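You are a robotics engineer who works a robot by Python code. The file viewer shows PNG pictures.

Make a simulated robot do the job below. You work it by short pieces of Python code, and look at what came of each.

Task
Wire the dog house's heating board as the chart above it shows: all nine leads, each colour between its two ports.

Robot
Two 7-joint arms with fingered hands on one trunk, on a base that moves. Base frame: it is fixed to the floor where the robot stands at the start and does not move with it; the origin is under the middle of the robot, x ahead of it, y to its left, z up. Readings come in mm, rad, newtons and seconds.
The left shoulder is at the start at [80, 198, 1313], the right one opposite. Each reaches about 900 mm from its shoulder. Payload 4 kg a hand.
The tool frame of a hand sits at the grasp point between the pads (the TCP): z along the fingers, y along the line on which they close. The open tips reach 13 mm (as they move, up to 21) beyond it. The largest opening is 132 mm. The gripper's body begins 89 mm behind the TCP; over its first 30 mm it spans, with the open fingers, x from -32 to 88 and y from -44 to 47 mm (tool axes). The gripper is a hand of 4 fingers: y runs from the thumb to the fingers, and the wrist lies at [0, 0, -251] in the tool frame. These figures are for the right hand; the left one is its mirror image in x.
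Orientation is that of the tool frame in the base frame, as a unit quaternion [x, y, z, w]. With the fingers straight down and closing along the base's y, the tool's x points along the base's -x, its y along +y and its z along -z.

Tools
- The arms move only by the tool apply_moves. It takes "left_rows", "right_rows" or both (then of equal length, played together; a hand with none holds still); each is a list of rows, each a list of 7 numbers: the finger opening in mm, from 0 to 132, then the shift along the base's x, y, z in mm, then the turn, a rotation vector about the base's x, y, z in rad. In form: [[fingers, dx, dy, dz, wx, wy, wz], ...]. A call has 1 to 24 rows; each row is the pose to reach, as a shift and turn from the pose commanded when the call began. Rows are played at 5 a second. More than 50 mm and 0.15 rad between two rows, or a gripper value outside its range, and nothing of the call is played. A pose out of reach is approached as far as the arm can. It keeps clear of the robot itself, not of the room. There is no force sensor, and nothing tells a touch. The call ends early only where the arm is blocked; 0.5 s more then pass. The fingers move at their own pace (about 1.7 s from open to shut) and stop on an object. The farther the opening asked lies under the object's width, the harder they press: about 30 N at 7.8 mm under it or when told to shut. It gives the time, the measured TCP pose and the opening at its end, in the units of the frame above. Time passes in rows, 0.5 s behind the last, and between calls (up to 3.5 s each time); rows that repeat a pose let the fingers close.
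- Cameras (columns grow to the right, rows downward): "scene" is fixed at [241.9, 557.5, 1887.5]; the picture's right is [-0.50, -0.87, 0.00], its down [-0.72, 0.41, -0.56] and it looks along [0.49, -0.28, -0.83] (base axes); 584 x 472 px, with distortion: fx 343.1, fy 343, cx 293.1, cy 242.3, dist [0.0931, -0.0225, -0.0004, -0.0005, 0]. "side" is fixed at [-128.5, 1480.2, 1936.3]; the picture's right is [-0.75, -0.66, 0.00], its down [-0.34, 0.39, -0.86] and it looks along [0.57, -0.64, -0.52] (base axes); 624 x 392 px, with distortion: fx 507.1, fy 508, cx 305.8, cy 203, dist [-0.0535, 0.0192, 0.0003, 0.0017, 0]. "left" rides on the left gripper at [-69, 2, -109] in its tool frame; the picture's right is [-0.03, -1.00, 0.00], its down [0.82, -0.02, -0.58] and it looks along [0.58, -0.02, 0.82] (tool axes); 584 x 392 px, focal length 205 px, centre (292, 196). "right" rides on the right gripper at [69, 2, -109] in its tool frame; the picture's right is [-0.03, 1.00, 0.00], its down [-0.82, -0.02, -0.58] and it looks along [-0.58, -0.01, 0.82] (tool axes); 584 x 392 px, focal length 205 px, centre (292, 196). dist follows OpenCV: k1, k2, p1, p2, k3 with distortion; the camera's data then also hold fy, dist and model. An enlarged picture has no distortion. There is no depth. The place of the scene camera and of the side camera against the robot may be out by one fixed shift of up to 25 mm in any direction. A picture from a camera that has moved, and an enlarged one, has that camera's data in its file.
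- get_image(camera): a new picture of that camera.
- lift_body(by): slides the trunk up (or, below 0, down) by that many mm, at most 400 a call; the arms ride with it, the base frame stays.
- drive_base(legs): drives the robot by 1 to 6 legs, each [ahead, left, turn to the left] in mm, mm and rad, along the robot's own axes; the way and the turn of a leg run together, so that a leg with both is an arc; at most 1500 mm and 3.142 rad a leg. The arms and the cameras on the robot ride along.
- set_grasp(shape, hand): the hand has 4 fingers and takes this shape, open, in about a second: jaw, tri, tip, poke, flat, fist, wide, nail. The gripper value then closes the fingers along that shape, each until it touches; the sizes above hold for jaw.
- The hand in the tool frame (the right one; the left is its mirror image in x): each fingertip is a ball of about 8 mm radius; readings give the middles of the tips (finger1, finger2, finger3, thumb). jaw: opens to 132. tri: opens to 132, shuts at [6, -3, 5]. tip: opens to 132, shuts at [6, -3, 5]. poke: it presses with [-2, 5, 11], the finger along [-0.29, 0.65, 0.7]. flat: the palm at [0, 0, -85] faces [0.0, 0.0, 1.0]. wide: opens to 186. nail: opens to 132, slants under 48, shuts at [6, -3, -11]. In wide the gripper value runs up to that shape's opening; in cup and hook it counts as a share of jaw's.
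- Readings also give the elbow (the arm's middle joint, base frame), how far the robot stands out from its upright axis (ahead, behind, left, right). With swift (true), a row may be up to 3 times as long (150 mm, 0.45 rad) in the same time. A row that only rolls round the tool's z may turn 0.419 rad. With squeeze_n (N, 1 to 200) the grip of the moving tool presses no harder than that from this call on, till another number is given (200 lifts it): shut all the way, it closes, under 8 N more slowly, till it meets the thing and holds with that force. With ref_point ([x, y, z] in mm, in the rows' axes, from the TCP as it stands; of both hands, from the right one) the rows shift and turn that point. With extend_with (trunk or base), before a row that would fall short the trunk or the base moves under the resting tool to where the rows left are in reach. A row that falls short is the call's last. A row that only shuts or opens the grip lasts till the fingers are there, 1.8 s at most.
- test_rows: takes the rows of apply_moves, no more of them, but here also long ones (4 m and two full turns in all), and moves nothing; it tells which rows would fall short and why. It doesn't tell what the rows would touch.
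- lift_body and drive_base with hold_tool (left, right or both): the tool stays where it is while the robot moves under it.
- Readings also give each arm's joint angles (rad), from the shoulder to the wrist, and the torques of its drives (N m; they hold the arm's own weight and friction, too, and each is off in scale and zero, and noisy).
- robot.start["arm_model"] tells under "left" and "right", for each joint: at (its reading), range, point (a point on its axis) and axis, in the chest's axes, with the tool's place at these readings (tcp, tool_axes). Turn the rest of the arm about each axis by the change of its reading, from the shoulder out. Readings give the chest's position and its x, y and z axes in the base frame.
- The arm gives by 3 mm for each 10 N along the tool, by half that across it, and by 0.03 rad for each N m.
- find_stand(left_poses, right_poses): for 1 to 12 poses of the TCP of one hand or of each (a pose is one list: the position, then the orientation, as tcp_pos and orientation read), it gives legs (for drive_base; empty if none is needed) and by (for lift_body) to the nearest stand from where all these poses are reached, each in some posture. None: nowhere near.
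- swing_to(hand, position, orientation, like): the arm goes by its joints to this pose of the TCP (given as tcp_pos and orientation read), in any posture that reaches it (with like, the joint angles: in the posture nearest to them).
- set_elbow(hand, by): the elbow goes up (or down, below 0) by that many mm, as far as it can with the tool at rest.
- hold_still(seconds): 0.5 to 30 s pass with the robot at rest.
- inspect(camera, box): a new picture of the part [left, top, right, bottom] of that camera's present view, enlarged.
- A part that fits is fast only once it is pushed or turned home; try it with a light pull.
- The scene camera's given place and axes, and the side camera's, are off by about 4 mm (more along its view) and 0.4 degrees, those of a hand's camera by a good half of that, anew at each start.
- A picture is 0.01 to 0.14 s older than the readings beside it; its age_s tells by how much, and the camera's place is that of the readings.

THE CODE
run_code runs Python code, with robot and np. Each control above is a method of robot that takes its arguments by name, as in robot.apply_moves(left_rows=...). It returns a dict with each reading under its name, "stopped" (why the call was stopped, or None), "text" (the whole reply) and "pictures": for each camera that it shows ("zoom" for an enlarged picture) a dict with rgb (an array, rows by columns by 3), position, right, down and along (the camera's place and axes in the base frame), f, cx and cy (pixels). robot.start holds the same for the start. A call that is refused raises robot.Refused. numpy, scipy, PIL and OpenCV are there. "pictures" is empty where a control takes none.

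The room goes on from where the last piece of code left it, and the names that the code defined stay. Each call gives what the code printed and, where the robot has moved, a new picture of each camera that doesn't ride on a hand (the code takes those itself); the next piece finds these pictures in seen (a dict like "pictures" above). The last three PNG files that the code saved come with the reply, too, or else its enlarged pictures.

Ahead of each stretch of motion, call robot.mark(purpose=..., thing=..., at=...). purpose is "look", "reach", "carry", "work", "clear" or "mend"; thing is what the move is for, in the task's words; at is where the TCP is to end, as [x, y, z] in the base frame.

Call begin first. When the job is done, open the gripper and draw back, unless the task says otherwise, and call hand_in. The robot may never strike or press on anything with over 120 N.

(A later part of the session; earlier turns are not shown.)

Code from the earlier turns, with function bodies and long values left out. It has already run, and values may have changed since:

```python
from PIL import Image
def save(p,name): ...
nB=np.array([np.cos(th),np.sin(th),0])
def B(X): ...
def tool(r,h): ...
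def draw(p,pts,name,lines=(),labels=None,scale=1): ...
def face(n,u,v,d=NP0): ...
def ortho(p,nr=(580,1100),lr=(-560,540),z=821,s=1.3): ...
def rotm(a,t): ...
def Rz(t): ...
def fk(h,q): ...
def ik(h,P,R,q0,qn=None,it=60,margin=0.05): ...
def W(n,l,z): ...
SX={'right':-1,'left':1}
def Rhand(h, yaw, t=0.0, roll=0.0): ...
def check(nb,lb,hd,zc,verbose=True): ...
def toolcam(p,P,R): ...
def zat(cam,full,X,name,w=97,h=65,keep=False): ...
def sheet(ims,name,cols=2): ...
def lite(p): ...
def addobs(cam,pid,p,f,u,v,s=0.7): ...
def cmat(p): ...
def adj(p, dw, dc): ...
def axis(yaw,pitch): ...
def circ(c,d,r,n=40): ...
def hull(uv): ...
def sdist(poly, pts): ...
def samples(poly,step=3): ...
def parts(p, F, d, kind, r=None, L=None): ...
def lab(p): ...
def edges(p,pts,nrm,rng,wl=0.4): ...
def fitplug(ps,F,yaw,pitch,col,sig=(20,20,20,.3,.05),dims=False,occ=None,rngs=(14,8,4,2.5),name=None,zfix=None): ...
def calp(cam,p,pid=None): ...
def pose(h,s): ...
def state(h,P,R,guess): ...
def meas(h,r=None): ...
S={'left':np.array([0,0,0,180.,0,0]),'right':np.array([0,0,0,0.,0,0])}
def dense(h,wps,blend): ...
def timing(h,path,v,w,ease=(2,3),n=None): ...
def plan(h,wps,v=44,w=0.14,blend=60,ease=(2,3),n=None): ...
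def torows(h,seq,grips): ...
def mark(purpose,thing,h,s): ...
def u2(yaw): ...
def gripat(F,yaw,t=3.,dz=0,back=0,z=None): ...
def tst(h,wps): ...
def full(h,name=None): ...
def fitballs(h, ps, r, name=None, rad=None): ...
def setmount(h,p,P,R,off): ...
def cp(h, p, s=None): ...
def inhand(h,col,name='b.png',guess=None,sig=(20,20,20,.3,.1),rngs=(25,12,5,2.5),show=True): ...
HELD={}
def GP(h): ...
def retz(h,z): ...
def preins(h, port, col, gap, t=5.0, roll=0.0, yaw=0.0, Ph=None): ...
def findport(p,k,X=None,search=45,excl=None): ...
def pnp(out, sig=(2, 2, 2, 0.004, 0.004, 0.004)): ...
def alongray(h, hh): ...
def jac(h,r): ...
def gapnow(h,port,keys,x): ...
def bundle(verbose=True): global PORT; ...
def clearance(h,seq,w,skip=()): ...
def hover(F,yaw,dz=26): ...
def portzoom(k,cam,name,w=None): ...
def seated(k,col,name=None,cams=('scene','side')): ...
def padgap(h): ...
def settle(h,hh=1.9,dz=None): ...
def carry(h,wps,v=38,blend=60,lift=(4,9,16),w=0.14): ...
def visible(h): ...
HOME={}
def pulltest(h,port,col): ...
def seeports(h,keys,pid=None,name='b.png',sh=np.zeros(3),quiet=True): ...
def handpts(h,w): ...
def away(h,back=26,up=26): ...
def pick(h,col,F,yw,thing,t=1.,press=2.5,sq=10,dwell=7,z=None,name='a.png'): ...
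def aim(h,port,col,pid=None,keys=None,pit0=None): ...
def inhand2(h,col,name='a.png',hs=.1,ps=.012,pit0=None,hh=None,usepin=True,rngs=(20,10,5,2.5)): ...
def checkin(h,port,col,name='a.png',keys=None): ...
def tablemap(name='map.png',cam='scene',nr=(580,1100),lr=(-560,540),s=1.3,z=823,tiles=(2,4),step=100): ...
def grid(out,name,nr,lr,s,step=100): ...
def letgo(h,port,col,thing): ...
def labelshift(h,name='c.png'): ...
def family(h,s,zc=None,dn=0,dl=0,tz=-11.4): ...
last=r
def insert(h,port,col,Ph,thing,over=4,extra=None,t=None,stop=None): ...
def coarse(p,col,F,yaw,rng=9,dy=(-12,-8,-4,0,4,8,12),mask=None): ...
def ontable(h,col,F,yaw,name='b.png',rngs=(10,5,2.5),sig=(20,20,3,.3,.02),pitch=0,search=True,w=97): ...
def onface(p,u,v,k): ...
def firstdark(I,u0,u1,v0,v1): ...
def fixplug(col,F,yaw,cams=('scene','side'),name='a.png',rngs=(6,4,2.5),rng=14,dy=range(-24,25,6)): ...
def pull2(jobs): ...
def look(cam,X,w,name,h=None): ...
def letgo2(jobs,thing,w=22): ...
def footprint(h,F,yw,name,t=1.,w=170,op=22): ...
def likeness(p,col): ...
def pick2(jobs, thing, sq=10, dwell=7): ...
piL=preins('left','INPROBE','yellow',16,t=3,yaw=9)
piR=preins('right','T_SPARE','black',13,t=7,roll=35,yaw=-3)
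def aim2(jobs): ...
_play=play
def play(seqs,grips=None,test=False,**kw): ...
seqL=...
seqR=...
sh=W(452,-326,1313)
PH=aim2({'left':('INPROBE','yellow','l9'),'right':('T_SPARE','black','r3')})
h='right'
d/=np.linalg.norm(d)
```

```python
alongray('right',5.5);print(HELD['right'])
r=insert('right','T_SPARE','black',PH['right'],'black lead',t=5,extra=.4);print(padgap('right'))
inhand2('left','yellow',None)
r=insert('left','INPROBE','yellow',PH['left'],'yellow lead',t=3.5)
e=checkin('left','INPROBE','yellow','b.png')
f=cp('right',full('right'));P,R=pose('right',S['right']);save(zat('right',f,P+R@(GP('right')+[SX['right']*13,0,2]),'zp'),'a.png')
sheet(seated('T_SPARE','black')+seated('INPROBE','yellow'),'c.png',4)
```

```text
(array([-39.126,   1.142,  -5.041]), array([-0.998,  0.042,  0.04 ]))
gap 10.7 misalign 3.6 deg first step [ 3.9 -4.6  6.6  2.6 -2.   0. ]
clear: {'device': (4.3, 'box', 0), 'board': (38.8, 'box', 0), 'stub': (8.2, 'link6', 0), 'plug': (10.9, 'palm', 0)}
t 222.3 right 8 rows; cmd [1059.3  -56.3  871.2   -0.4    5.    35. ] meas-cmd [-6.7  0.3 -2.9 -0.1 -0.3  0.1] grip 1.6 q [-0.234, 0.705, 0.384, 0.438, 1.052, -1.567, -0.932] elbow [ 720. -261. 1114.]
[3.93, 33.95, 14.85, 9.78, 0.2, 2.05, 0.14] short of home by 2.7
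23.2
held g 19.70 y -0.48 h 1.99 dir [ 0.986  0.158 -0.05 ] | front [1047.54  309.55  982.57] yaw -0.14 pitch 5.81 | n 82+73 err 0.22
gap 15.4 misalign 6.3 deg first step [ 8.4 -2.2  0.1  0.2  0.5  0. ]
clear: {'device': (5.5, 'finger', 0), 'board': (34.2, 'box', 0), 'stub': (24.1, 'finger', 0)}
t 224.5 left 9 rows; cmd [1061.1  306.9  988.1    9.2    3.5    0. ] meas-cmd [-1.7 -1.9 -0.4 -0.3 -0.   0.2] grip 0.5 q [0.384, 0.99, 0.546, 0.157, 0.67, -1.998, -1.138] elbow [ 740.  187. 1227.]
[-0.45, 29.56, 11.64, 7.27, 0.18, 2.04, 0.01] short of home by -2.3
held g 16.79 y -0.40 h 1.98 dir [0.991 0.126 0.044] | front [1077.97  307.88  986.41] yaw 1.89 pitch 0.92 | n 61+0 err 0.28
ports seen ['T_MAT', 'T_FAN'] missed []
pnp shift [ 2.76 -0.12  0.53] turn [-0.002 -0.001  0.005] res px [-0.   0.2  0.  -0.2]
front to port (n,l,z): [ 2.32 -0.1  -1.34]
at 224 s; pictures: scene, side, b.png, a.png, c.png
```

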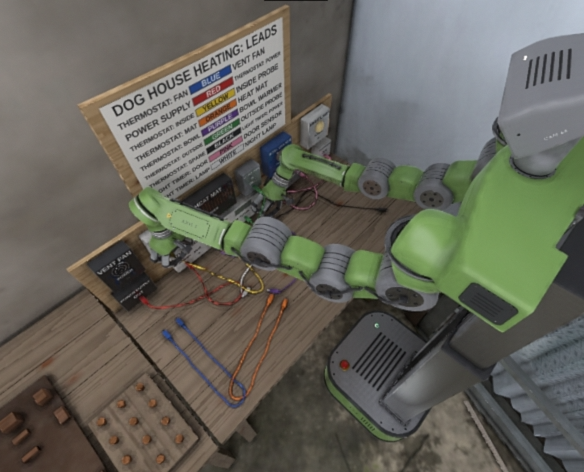

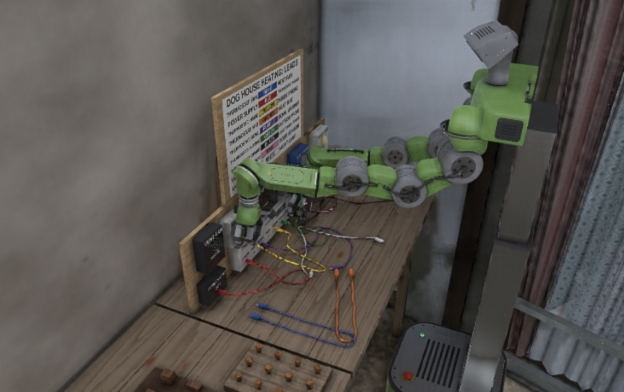

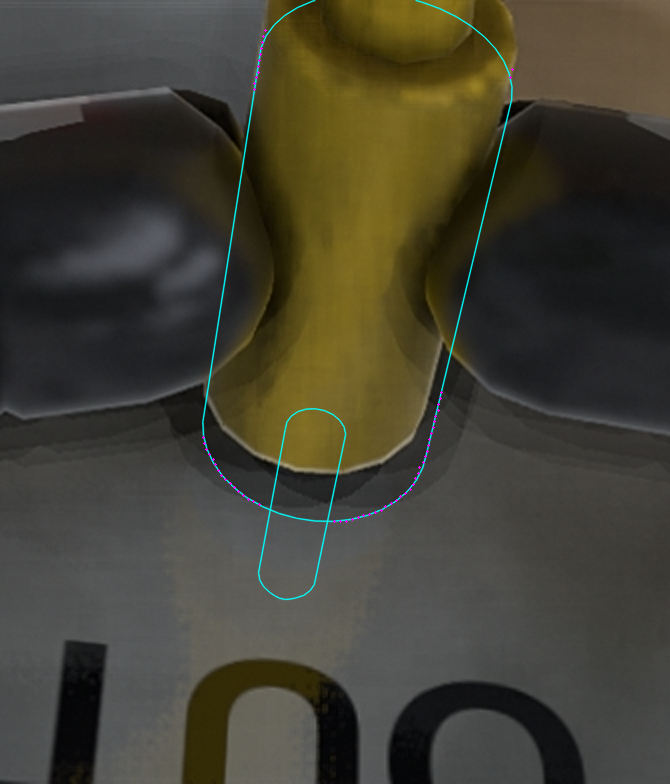

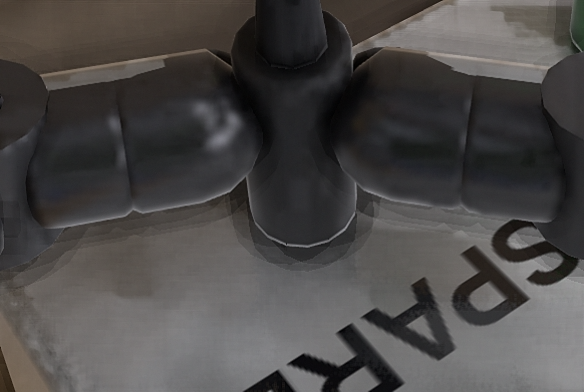

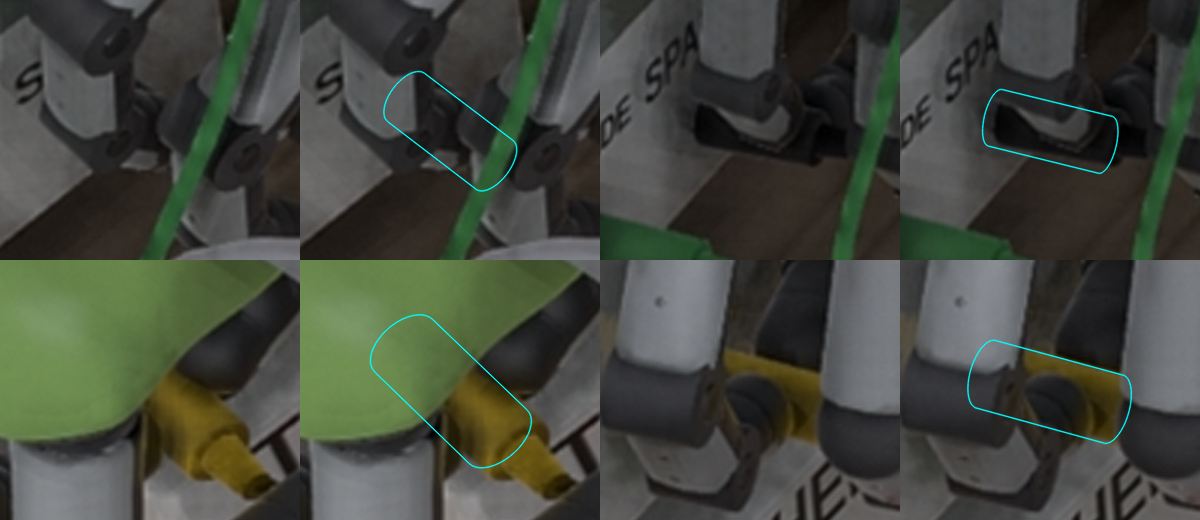

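```python
print(padgap('left'),padgap('right'),last['left_fingertips'],last['right_fingertips'])
def refit(h,col,g,hh,name,hs=1.,ps=.04):
    P,R=pose(h,S[h]);d=R.T@nB;Ft,dt=HELD[h];rel=Ft-GP(h);y=(rel-(rel@dt)*dt)[1]
    HELD[h]=(GP(h)+[0,y,hh]+g*d,d);return inhand2(h,col,name,usepin=False,hs=hs,ps=ps,hh=hh,rngs=(14,8,4,2.5))
for h,col,g,hh,port,nm in(('left','yellow',14,3,'INPROBE','a.png'),('right','black',19,2.5,'T_SPARE','b.png')):
    Fw=refit(h,col,g,hh,nm)
    o=seeports(h,[k for k in visible(h) if k!=port],None,name=None)
    if o: T=pnp(o,sig=(6,3,3,.003,.003,.003));print('front to port',B(T(PORT[port])-Fw).round(2))
    print('meas-cmd',(meas(h)-S[h]).round(1))
labelshift.__doc__
```

```text
21.5 23.2 [[-17.8, 10.4, -12.5], [17.6, 9.9, -12.2], [17.8, -11.6, -11.7], [-19.4, -1.6, -11.3]] [[17.8, 5.4, -10.1], [-18.5, 12.5, -10.7], [-18.2, -10.7, -11.1], [19.3, -8.5, -10.8]]
held g 14.86 y -0.28 h 3.63 dir [0.988 0.14  0.059] | front [1076.16  307.5   984.51] yaw 1.08 pitch 0.06 | n 64+0 err 0.39
ports seen ['T_MAT', 'T_FAN'] missed []
pnp shift [ 2.78 -0.1   0.53] turn [-0.003 -0.     0.005] res px [-0.   0.2  0.  -0.2]
front to port [4.1  0.3  0.51]
meas-cmd [-1.7 -1.9 -0.4 -0.3 -0.   0.2]
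held g 19.00 y 0.21 h 2.55 dir [-0.998  0.025  0.05 ] | front [1078.54  -54.87  870.13] yaw -0.49 pitch 2.58 | n 65+0 err 0.84
ports seen ['T_MAT', 'T_FAN'] missed []
pnp shift [ 3.93 -0.59  2.43] turn [-0.002 -0.     0.002] res px [ 0.1  0.1 -0.1 -0.1]
front to port [ 2.51  2.37 -3.43]
meas-cmd [-5.7  2.1 -1.4 -0.1 -0.2  0.1]
at 224 s; pictures: a.png, b.png
```

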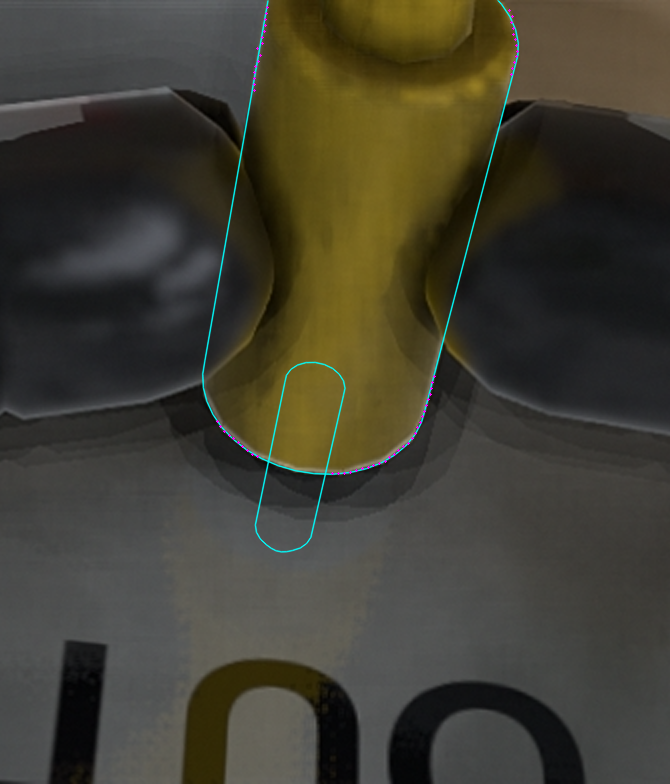

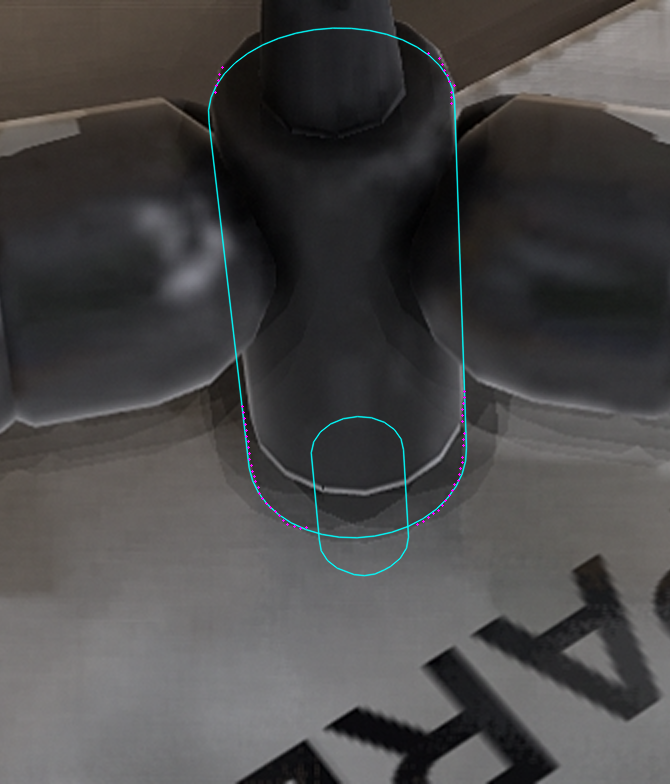

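```python
tg={'left':np.array([1053.2,307.4,984.6,0,3,0]),'right':np.array([1054.5,-53.2,866.8,0,6,35])}
clearance('left',[tg['left']+[4,0,0,0,0,0]],19);clearance('right',[tg['right']+[2.5,0,0,0,0,0]],19)
un={'left':S['left']+[-2,-.5,-1,0,0,0],'right':S['right']+[-5,1,-1.5,0,0,0]}
mark('mend','yellow lead and black lead','left',tg['left'])
seqs={h:np.array([un[h],un[h],(un[h]+tg[h])/2,tg[h],tg[h]]+[tg[h]]*7) for h in tg}
r=play(seqs,{h:[19]*5+[0]*7 for h in tg},squeeze_n=14);print(padgap('left'),padgap('right'))
for h,col,port,nm in(('left','yellow','INPROBE','a.png'),('right','black','T_SPARE','b.png')):
    Fw=refit(h,col,20,.5,nm,hs=.5)
    o=seeports(h,[k for k in visible(h) if k!=port],None,name=None)
    if o: T=pnp(o,sig=(6,3,3,.003,.003,.003));print('front to port',B(T(PORT[port])-Fw).round(2))
sheet(seated('T_SPARE','black')+seated('INPROBE','yellow'),'c.png',4)
```

```text
clear: {'device': (10.1, 'palm', 0), 'board': (33.0, 'box', 0), 'stub': (27.5, 'finger', 0)}
clear: {'device': (7.0, 'box', 0), 'board': (38.5, 'box', 0), 'stub': (9.7, 'link6', 0), 'plug': (10.4, 'palm', 0)}
t 228.6 left 12 rows; cmd [1053.2  307.4  984.6    0.     3.     0. ] meas-cmd [0.3 0.2 0.1 0.1 0.  0.1] grip 2.0 q [0.396, 0.949, 0.585, 0.176, 0.7, -2.035, -1.283] elbow [ 735.  186. 1219.]
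t 228.6 right 12 rows; cmd [1054.5  -53.2  866.8    0.     6.    35. ] meas-cmd [-1.8  0.7 -0.6  0.1 -0.3  0.1] grip 2.2 q [-0.241, 0.667, 0.405, 0.464, 1.044, -1.557, -0.932] elbow [ 714. -265. 1107.]
24.3 22.4
held g 21.08 y 0.88 h 0.25 dir [ 0.999 -0.021  0.05 ] | front [1074.29  306.97  984.4 ] yaw 1.21 pitch 0.14 | n 88+0 err 0.39
ports seen ['T_MAT', 'T_FAN', 'VENT', 'HEATMAT'] missed []
pnp shift [0.11 0.05 0.36] turn [-0.001  0.    -0.004] res px [-0.3  0.5 -0.5 -0.2  0.2 -0.   0.3 -0.2]
front to port [3.34 0.19 0.43]
held g 21.45 y 0.30 h 0.44 dir [-0.993  0.027  0.114] | front [1075.98  -52.1   866.77] yaw 1.59 pitch 0.44 | n 65+0 err 0.32
ports seen ['T_MAT'] missed ['T_FAN']
pnp shift [0.81 0.14 1.73] turn [ 0.001 -0.    -0.   ] res px [-0. -0.]
front to port [ 2.03  0.37 -0.63]
at 229 s; pictures: scene, side, a.png, b.png, c.png
```

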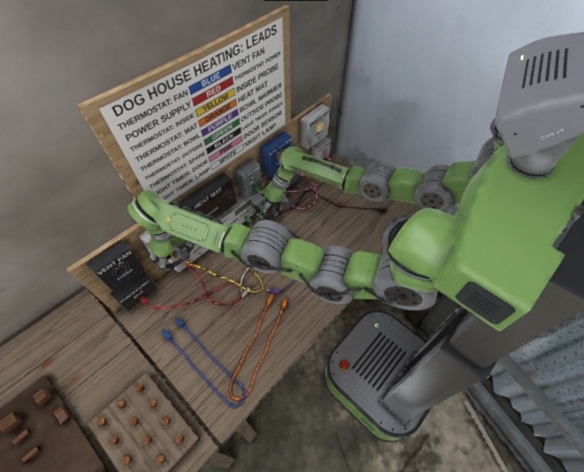

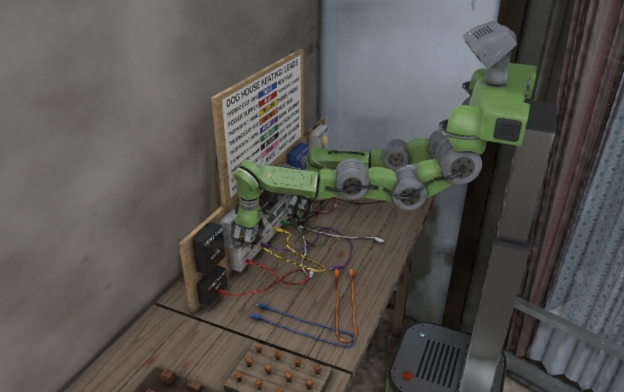

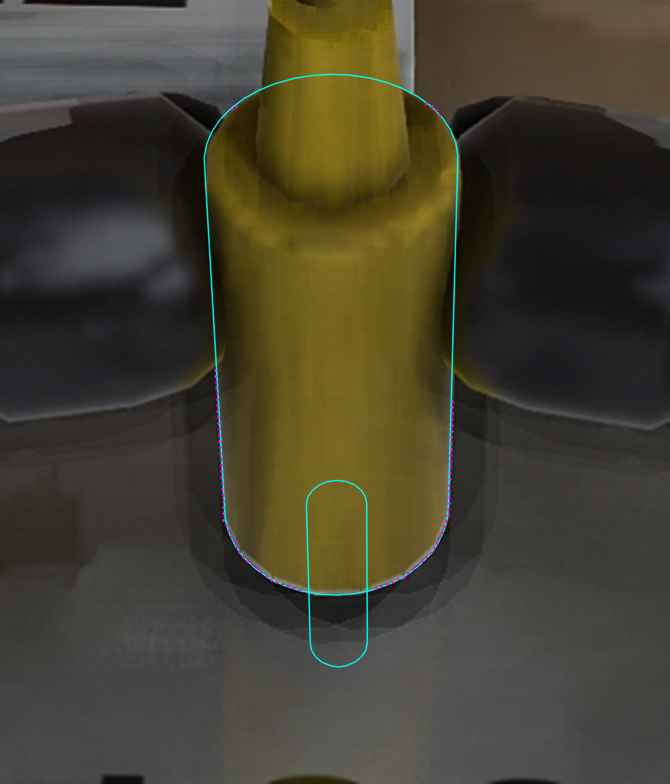

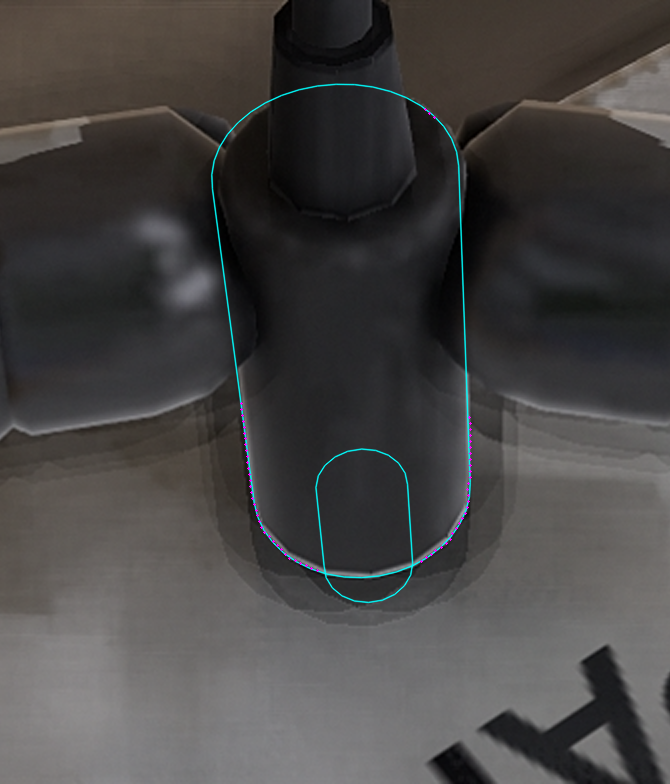

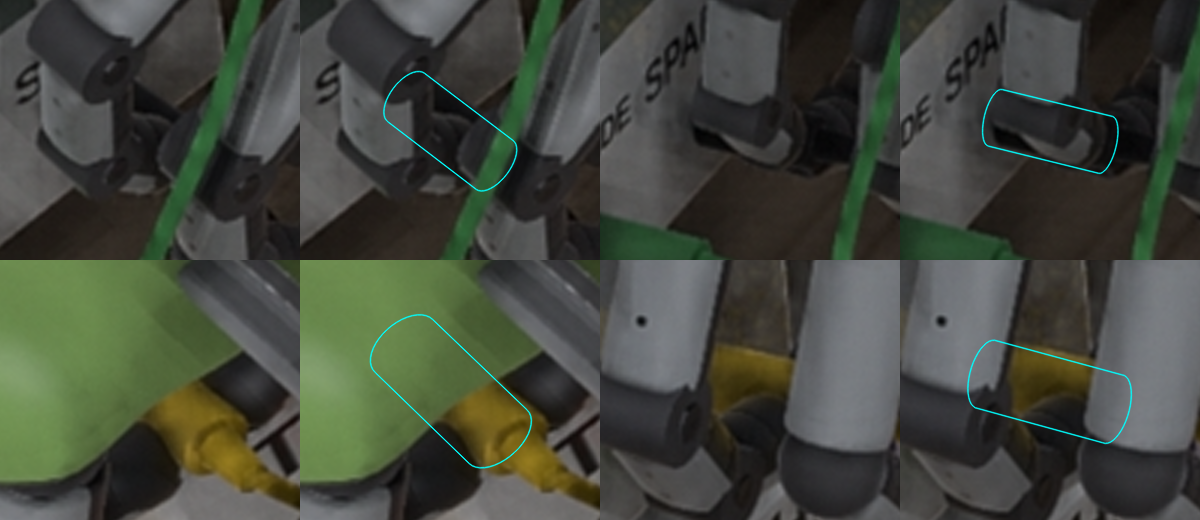

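```python
HOME['left']=S['left']+[3.3,0,.3,0,0,0];HOME['right']=S['right']+[2.3,0,0,0,0,0]
mark('work','yellow lead and black lead','left',HOME['left'])
m0={h:meas(h) for h in S}
r=play({h:np.array([HOME[h],HOME[h]+[4.5,0,0,0,0,0]]) for h in HOME})
def chk(h,port,col,nm):
    Ft,dt=HELD[h];rel=Ft-GP(h);g=rel@dt;hh=(rel-g*dt)[2]
    Fw=refit(h,col,g-.5,hh,nm,hs=.4)
    o=seeports(h,[k for k in visible(h) if k!=port],None,name=None)
    if o: T=pnp(o,sig=(6,3,3,.003,.003,.003));print('front to port',B(T(PORT[port])-Fw).round(2))
    print(h,'torques',last[h+'_joint torques'])
for h,col,port,nm in(('left','yellow','INPROBE','a.png'),('right','black','T_SPARE','b.png')): chk(h,port,col,nm);print('moved',(meas(h)-m0[h]).round(1))
sheet(seated('T_SPARE','black')+seated('INPROBE','yellow'),'c.png',4)
```

```text
t 229.6 left 2 rows; cmd [1061.   307.4  984.9    0.     3.     0. ] meas-cmd [-5.9  0.  -1.1 -0.1 -0.1  0.2] grip 1.9 q [0.391, 1.007, 0.504, 0.176, 0.679, -2.009, -1.295] elbow [ 741.  189. 1223.]
t 229.6 right 2 rows; cmd [1061.3  -53.2  866.8    0.     6.    35. ] meas-cmd [-5.9  1.  -2.4  0.1 -0.3  0.1] grip 2.2 q [-0.239, 0.717, 0.358, 0.436, 1.038, -1.532, -0.956] elbow [ 720. -264. 1112.]
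held g 19.61 y 0.90 h 0.14 dir [ 0.998 -0.018  0.058] | front [1080.61  306.85  984.65] yaw 1.03 pitch -0.32 | n 87+0 err 0.40
ports seen ['T_MAT', 'T_FAN', 'VENT', 'HEATMAT'] missed []
pnp shift [5.93 0.2  0.35] turn [-0.005 -0.002 -0.002] res px [-0.4  0.4 -0.4 -0.1  0.2  0.1  0.3 -0.2]
front to port [3.02 0.25 0.39]
left torques [-2.65, 31.01, 12.69, 7.97, 1.05, 2.94, 0.01]
moved [ 1.7 -0.2 -0.9 -0.2 -0.1  0.1]
held g 20.93 y 0.18 h 0.40 dir [-0.994  0.026  0.11 ] | front [1082.26  -52.32  866.8 ] yaw 1.38 pitch 0.60 | n 66+0 err 0.32
ports seen ['T_MAT'] missed ['T_FAN']
pnp shift [ 5.29 -1.15  2.47] turn [ 0.001 -0.    -0.001] res px [-0. -0.]
front to port [ 0.26 -0.74  0.11]
right torques [3.54, 32.53, 14.27, 9.06, 0.17, 1.68, 0.18]
moved [ 2.7  0.3 -1.8 -0.  -0.  -0. ]
at 230 s; pictures: scene, side, a.png, b.png, c.png
```

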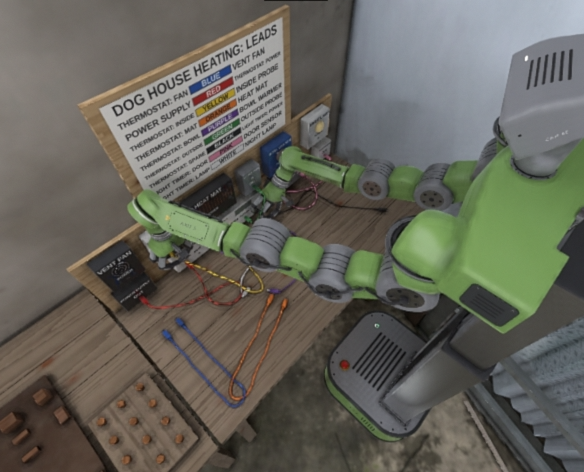

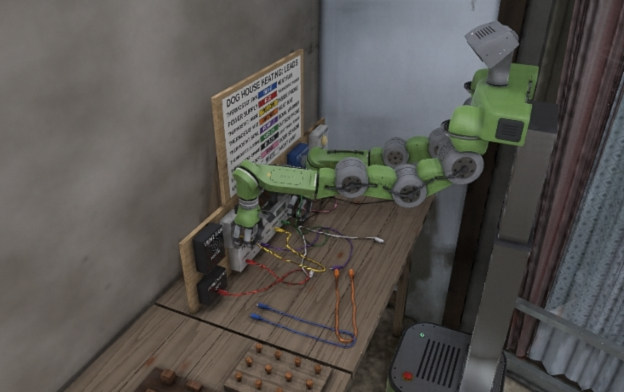

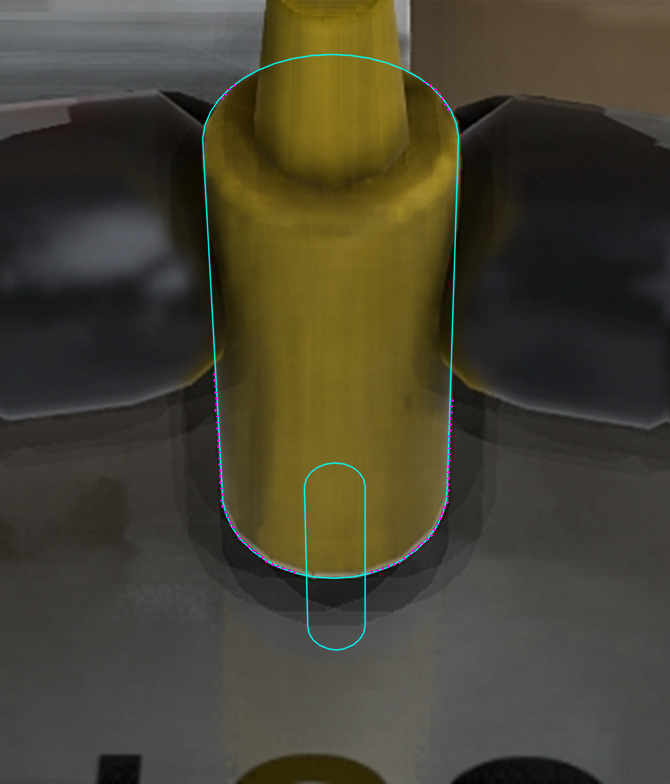

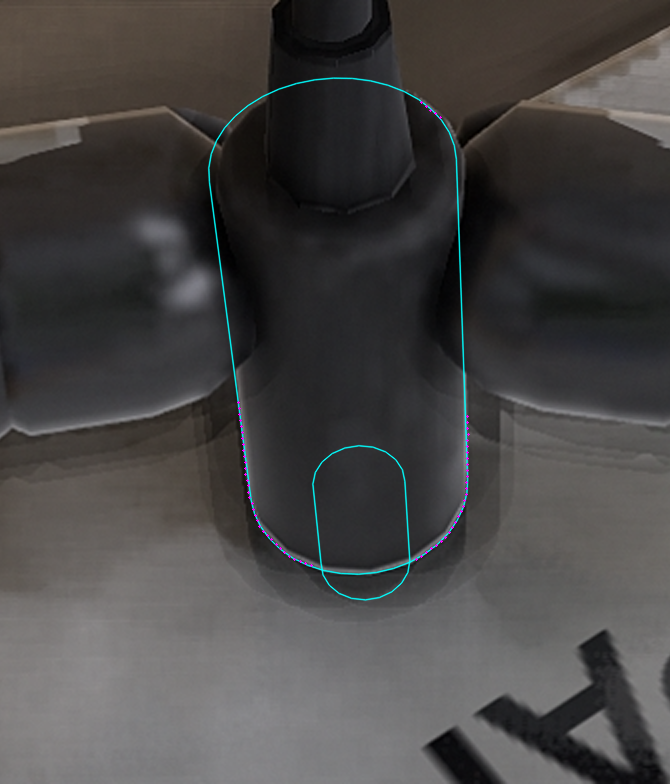

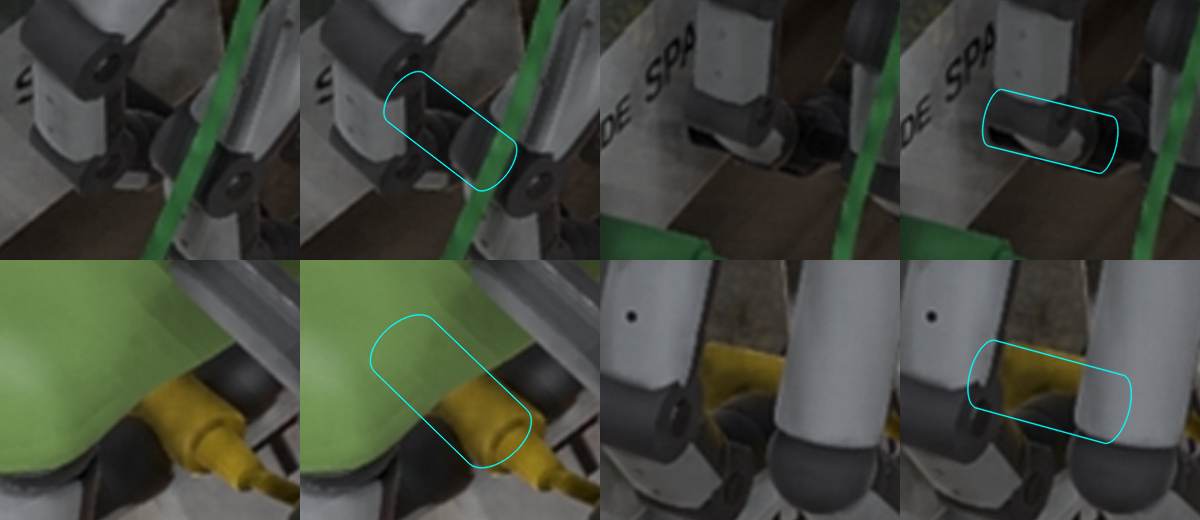

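```python
mark('work','yellow lead','left',HOME['left']);s=S['left'].copy();m0=meas('left')
r=play({'left':np.array([s,s,s+[2,0,-.4,0,0,0],s+[4,0,-.6,0,0,0]])},squeeze_n=20)
chk('left','INPROBE','yellow','a.png');print('moved',(meas('left')-m0).round(1))
sheet(seated('OUTPROBE','green')+seated('INPROBE','yellow'),'c.png',4)
```

```text
t 230.8 left 4 rows; cmd [1065.   307.4  984.3    0.     3.     0. ] meas-cmd [-5.5  1.2 -0.8  0.1 -0.3  0.3] grip 1.3 q [0.389, 1.052, 0.442, 0.178, 0.667, -1.986, -1.302] elbow [ 744.  188. 1227.]
held g 19.44 y 0.84 h -0.04 dir [ 0.999 -0.011  0.04 ] | front [1084.43  306.77  984.59] yaw 0.60 pitch 0.73 | n 88+0 err 0.65
ports seen ['T_MAT', 'T_FAN', 'VENT', 'HEATMAT'] missed []
pnp shift [5.09 0.04 0.69] turn [-0.005 -0.003 -0.003] res px [-0.3  0.2 -0.4 -0.   0.2  0.1  0.3 -0.2]
front to port [-1.53  0.14  0.91]
left torques [-3.29, 32.45, 12.95, 8.43, 1.26, 3.45, -0.07]
moved [ 4.4  1.2 -0.3  0.2 -0.2  0. ]
at 231 s; pictures: scene, side, a.png, c.png
```

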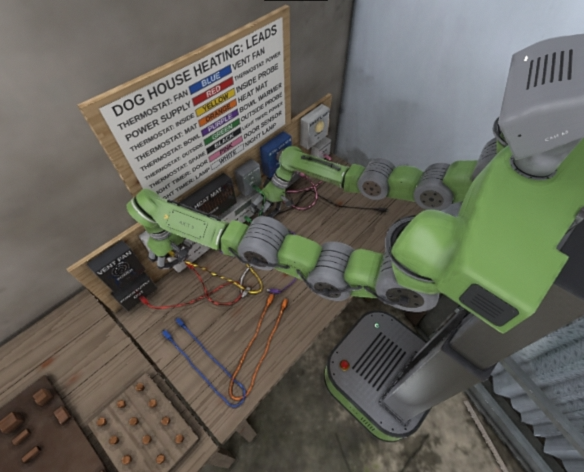

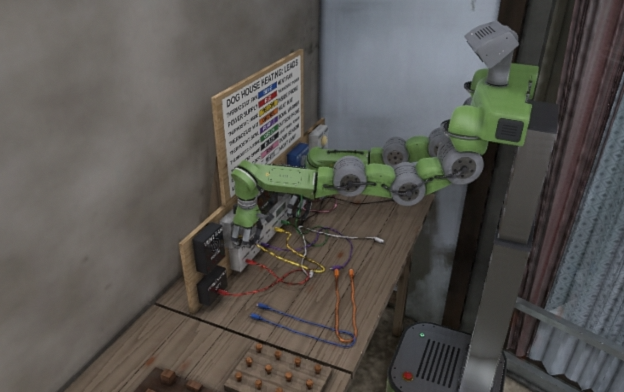

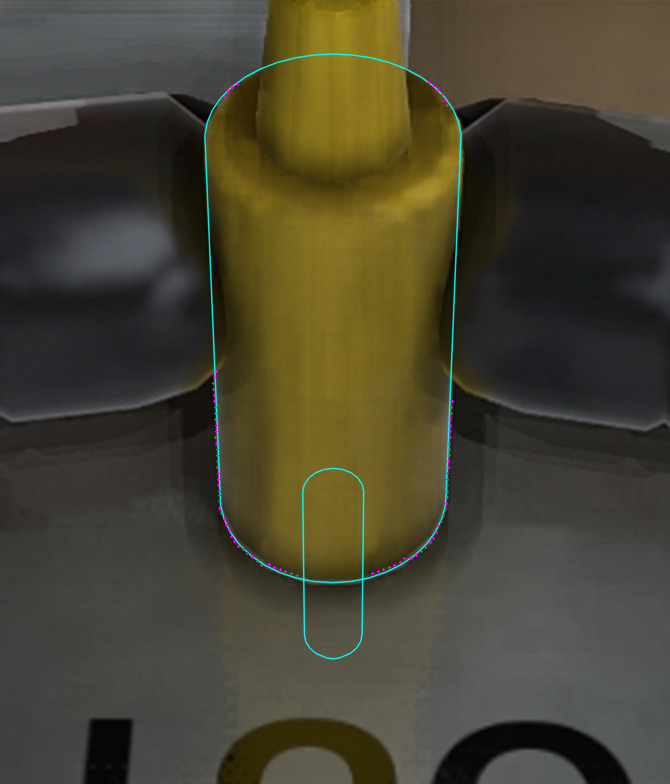

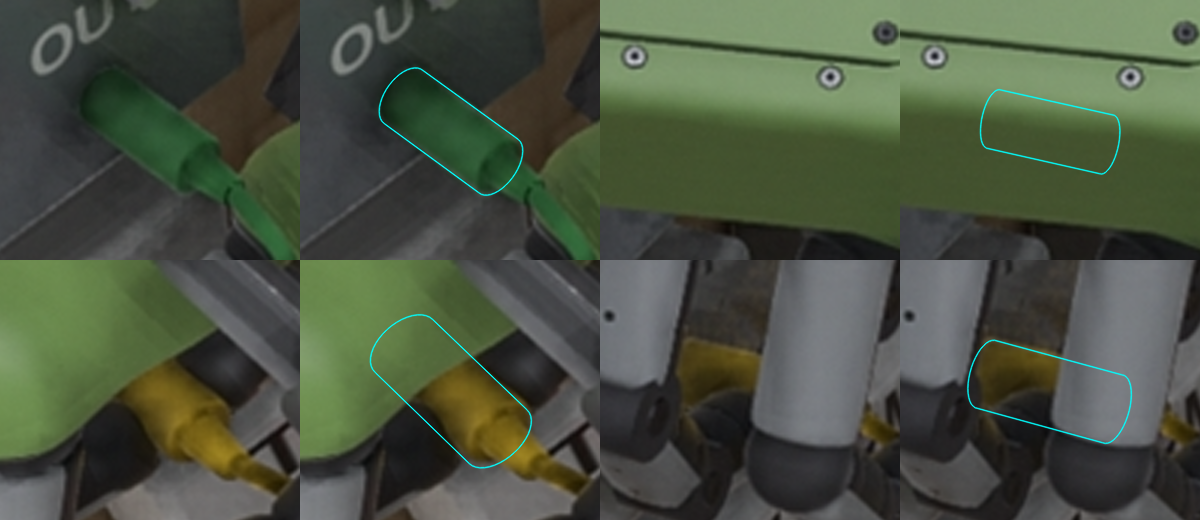

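```python
mark('work','black lead and yellow lead','right',HOME['right']);s=S['right'].copy();m0=meas('right');sl=S['left'].copy()
HOME['left']=np.array([1058.5,307.4,984.5,0,3,0])
r=play({'right':np.array([s,s,s+[2,0,-.4,0,0,0],s+[4,.2,-.8,0,0,0]]),'left':np.array([sl,(sl+HOME['left'])/2,HOME['left']+[-2.2,0,0,0,0,0]])},squeeze_n=20)
chk('right','T_SPARE','black','b.png');print('moved',(meas('right')-m0).round(1))
chk('left','INPROBE','yellow','a.png')
sheet(seated('T_SPARE','black')+seated('INPROBE','yellow'),'c.png',4)
```

```text
t 231.9 right 4 rows; cmd [1065.3  -53.   866.     0.     6.    35. ] meas-cmd [-7.4  1.7 -2.3 -0.  -0.3 -0.1] grip 1.1 q [-0.239, 0.728, 0.346, 0.431, 1.033, -1.524, -0.965] elbow [ 720. -259. 1112.]
t 231.9 left 4 rows; cmd [1056.3  307.4  984.5    0.     3.     0. ] meas-cmd [ 1.1 -2.1 -0.9  0.2  0.2  0.2] grip 0.9 q [0.389, 0.995, 0.524, 0.175, 0.682, -2.011, -1.286] elbow [ 740.  185. 1226.]
held g 20.86 y 0.87 h 0.21 dir [-0.996  0.01   0.085] | front [1086.18  -52.23  866.79] yaw -0.18 pitch 1.25 | n 66+0 err 0.81
ports seen ['T_MAT'] missed ['T_FAN']
pnp shift [ 7.02 -1.41  3.86] turn [ 0.001 -0.001 -0.001] res px [-0. -0.]
front to port [-1.9  -1.06  1.55]
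right torques [8.76, 35.64, 16.12, 11.2, -0.92, 3.29, 0.33]
moved [ 1.2  1.5 -1.4 -0.  -0.  -0.2]
held g 19.98 y 0.14 h -0.09 dir [ 0.999 -0.036  0.036] | front [1076.26  307.97  984.92] yaw 2.04 pitch 0.94 | n 74+0 err 0.29
ports seen ['T_MAT', 'T_FAN', 'VENT', 'HEATMAT'] missed []
pnp shift [-0.87  1.68  0.15] turn [-0.003  0.002 -0.006] res px [-0.4  0.4 -0.4 -0.   0.2  0.   0.3 -0.2]
front to port [ 0.27  0.39 -0.42]
left torques [-0.94, 25.16, 10.27, 4.77, 0.04, -2.09, -0.03]
at 232 s; pictures: scene, side, b.png, a.png, c.png
```

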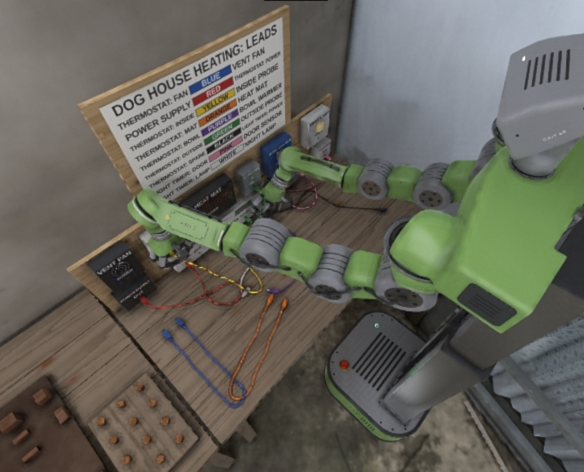

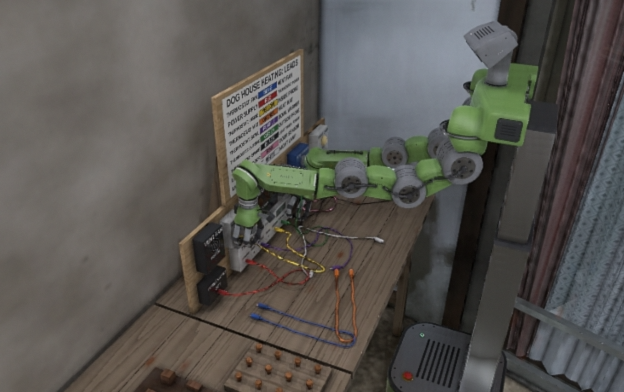

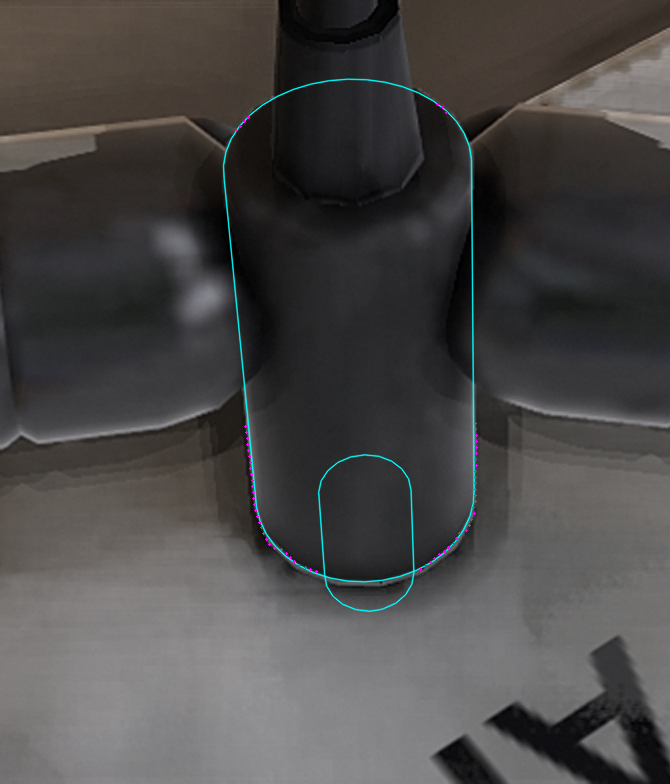

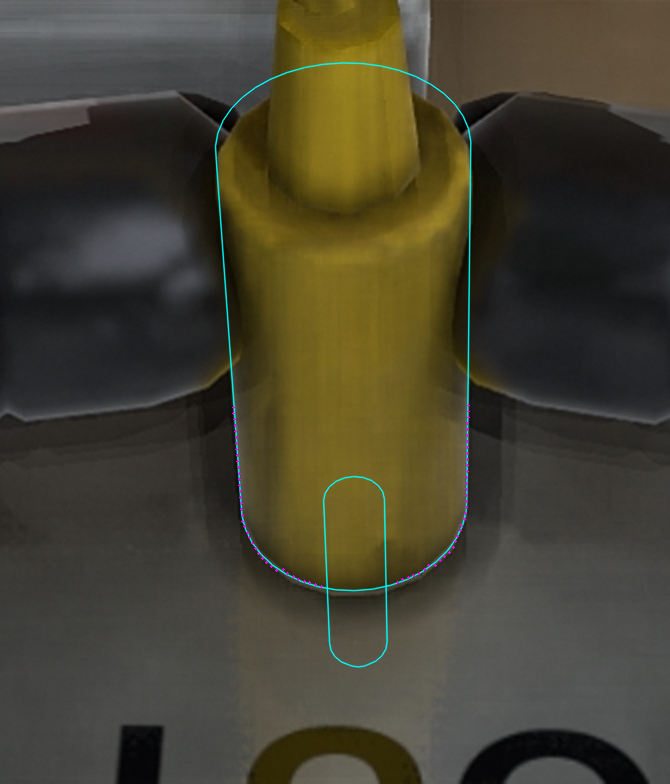

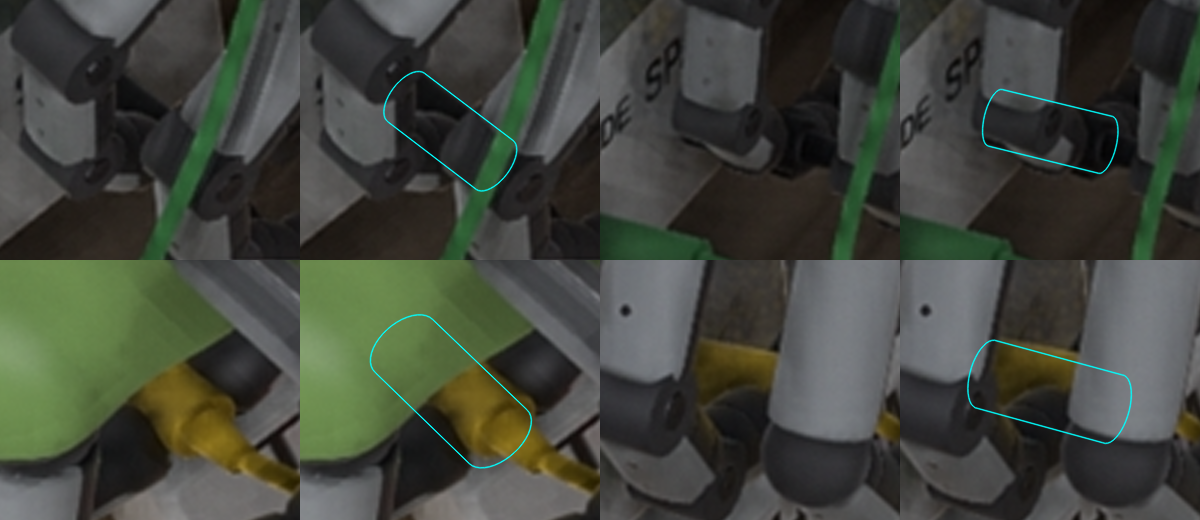

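```python
HOME['right']=np.array([1058.0,-52.6,865.6,0,6,35])
r=play({'right':np.array([(S['right']+HOME['right'])/2,HOME['right']+[-2.2,0,0,0,0,0]])})
chk('right','T_SPARE','black','b.png')
tablemap('map.png','scene')
```

```text
t 232.9 right 2 rows; cmd [1055.8  -52.6  865.6    0.     6.    35. ] meas-cmd [ 0.2  0.8 -0.4 -0.  -0.2 -0. ] grip 0.9 q [-0.241, 0.675, 0.398, 0.461, 1.038, -1.546, -0.935] elbow [ 711. -264. 1108.]
held g 21.25 y 0.46 h 0.16 dir [-0.994  0.021  0.11 ] | front [1077.07  -51.7   865.9 ] yaw 1.16 pitch 0.44 | n 67+0 err 0.47
ports seen ['T_MAT', 'T_FAN'] missed []
pnp shift [-1.23 -0.94  2.39] turn [-0.    -0.     0.002] res px [ 0.   0.1 -0.  -0.1]
front to port [-1.19 -0.97  0.86]
right torques [0.36, 25.91, 11.97, 6.7, 0.55, -0.08, 0.22]
at 233 s; pictures: scene, side, b.png, map.png
```

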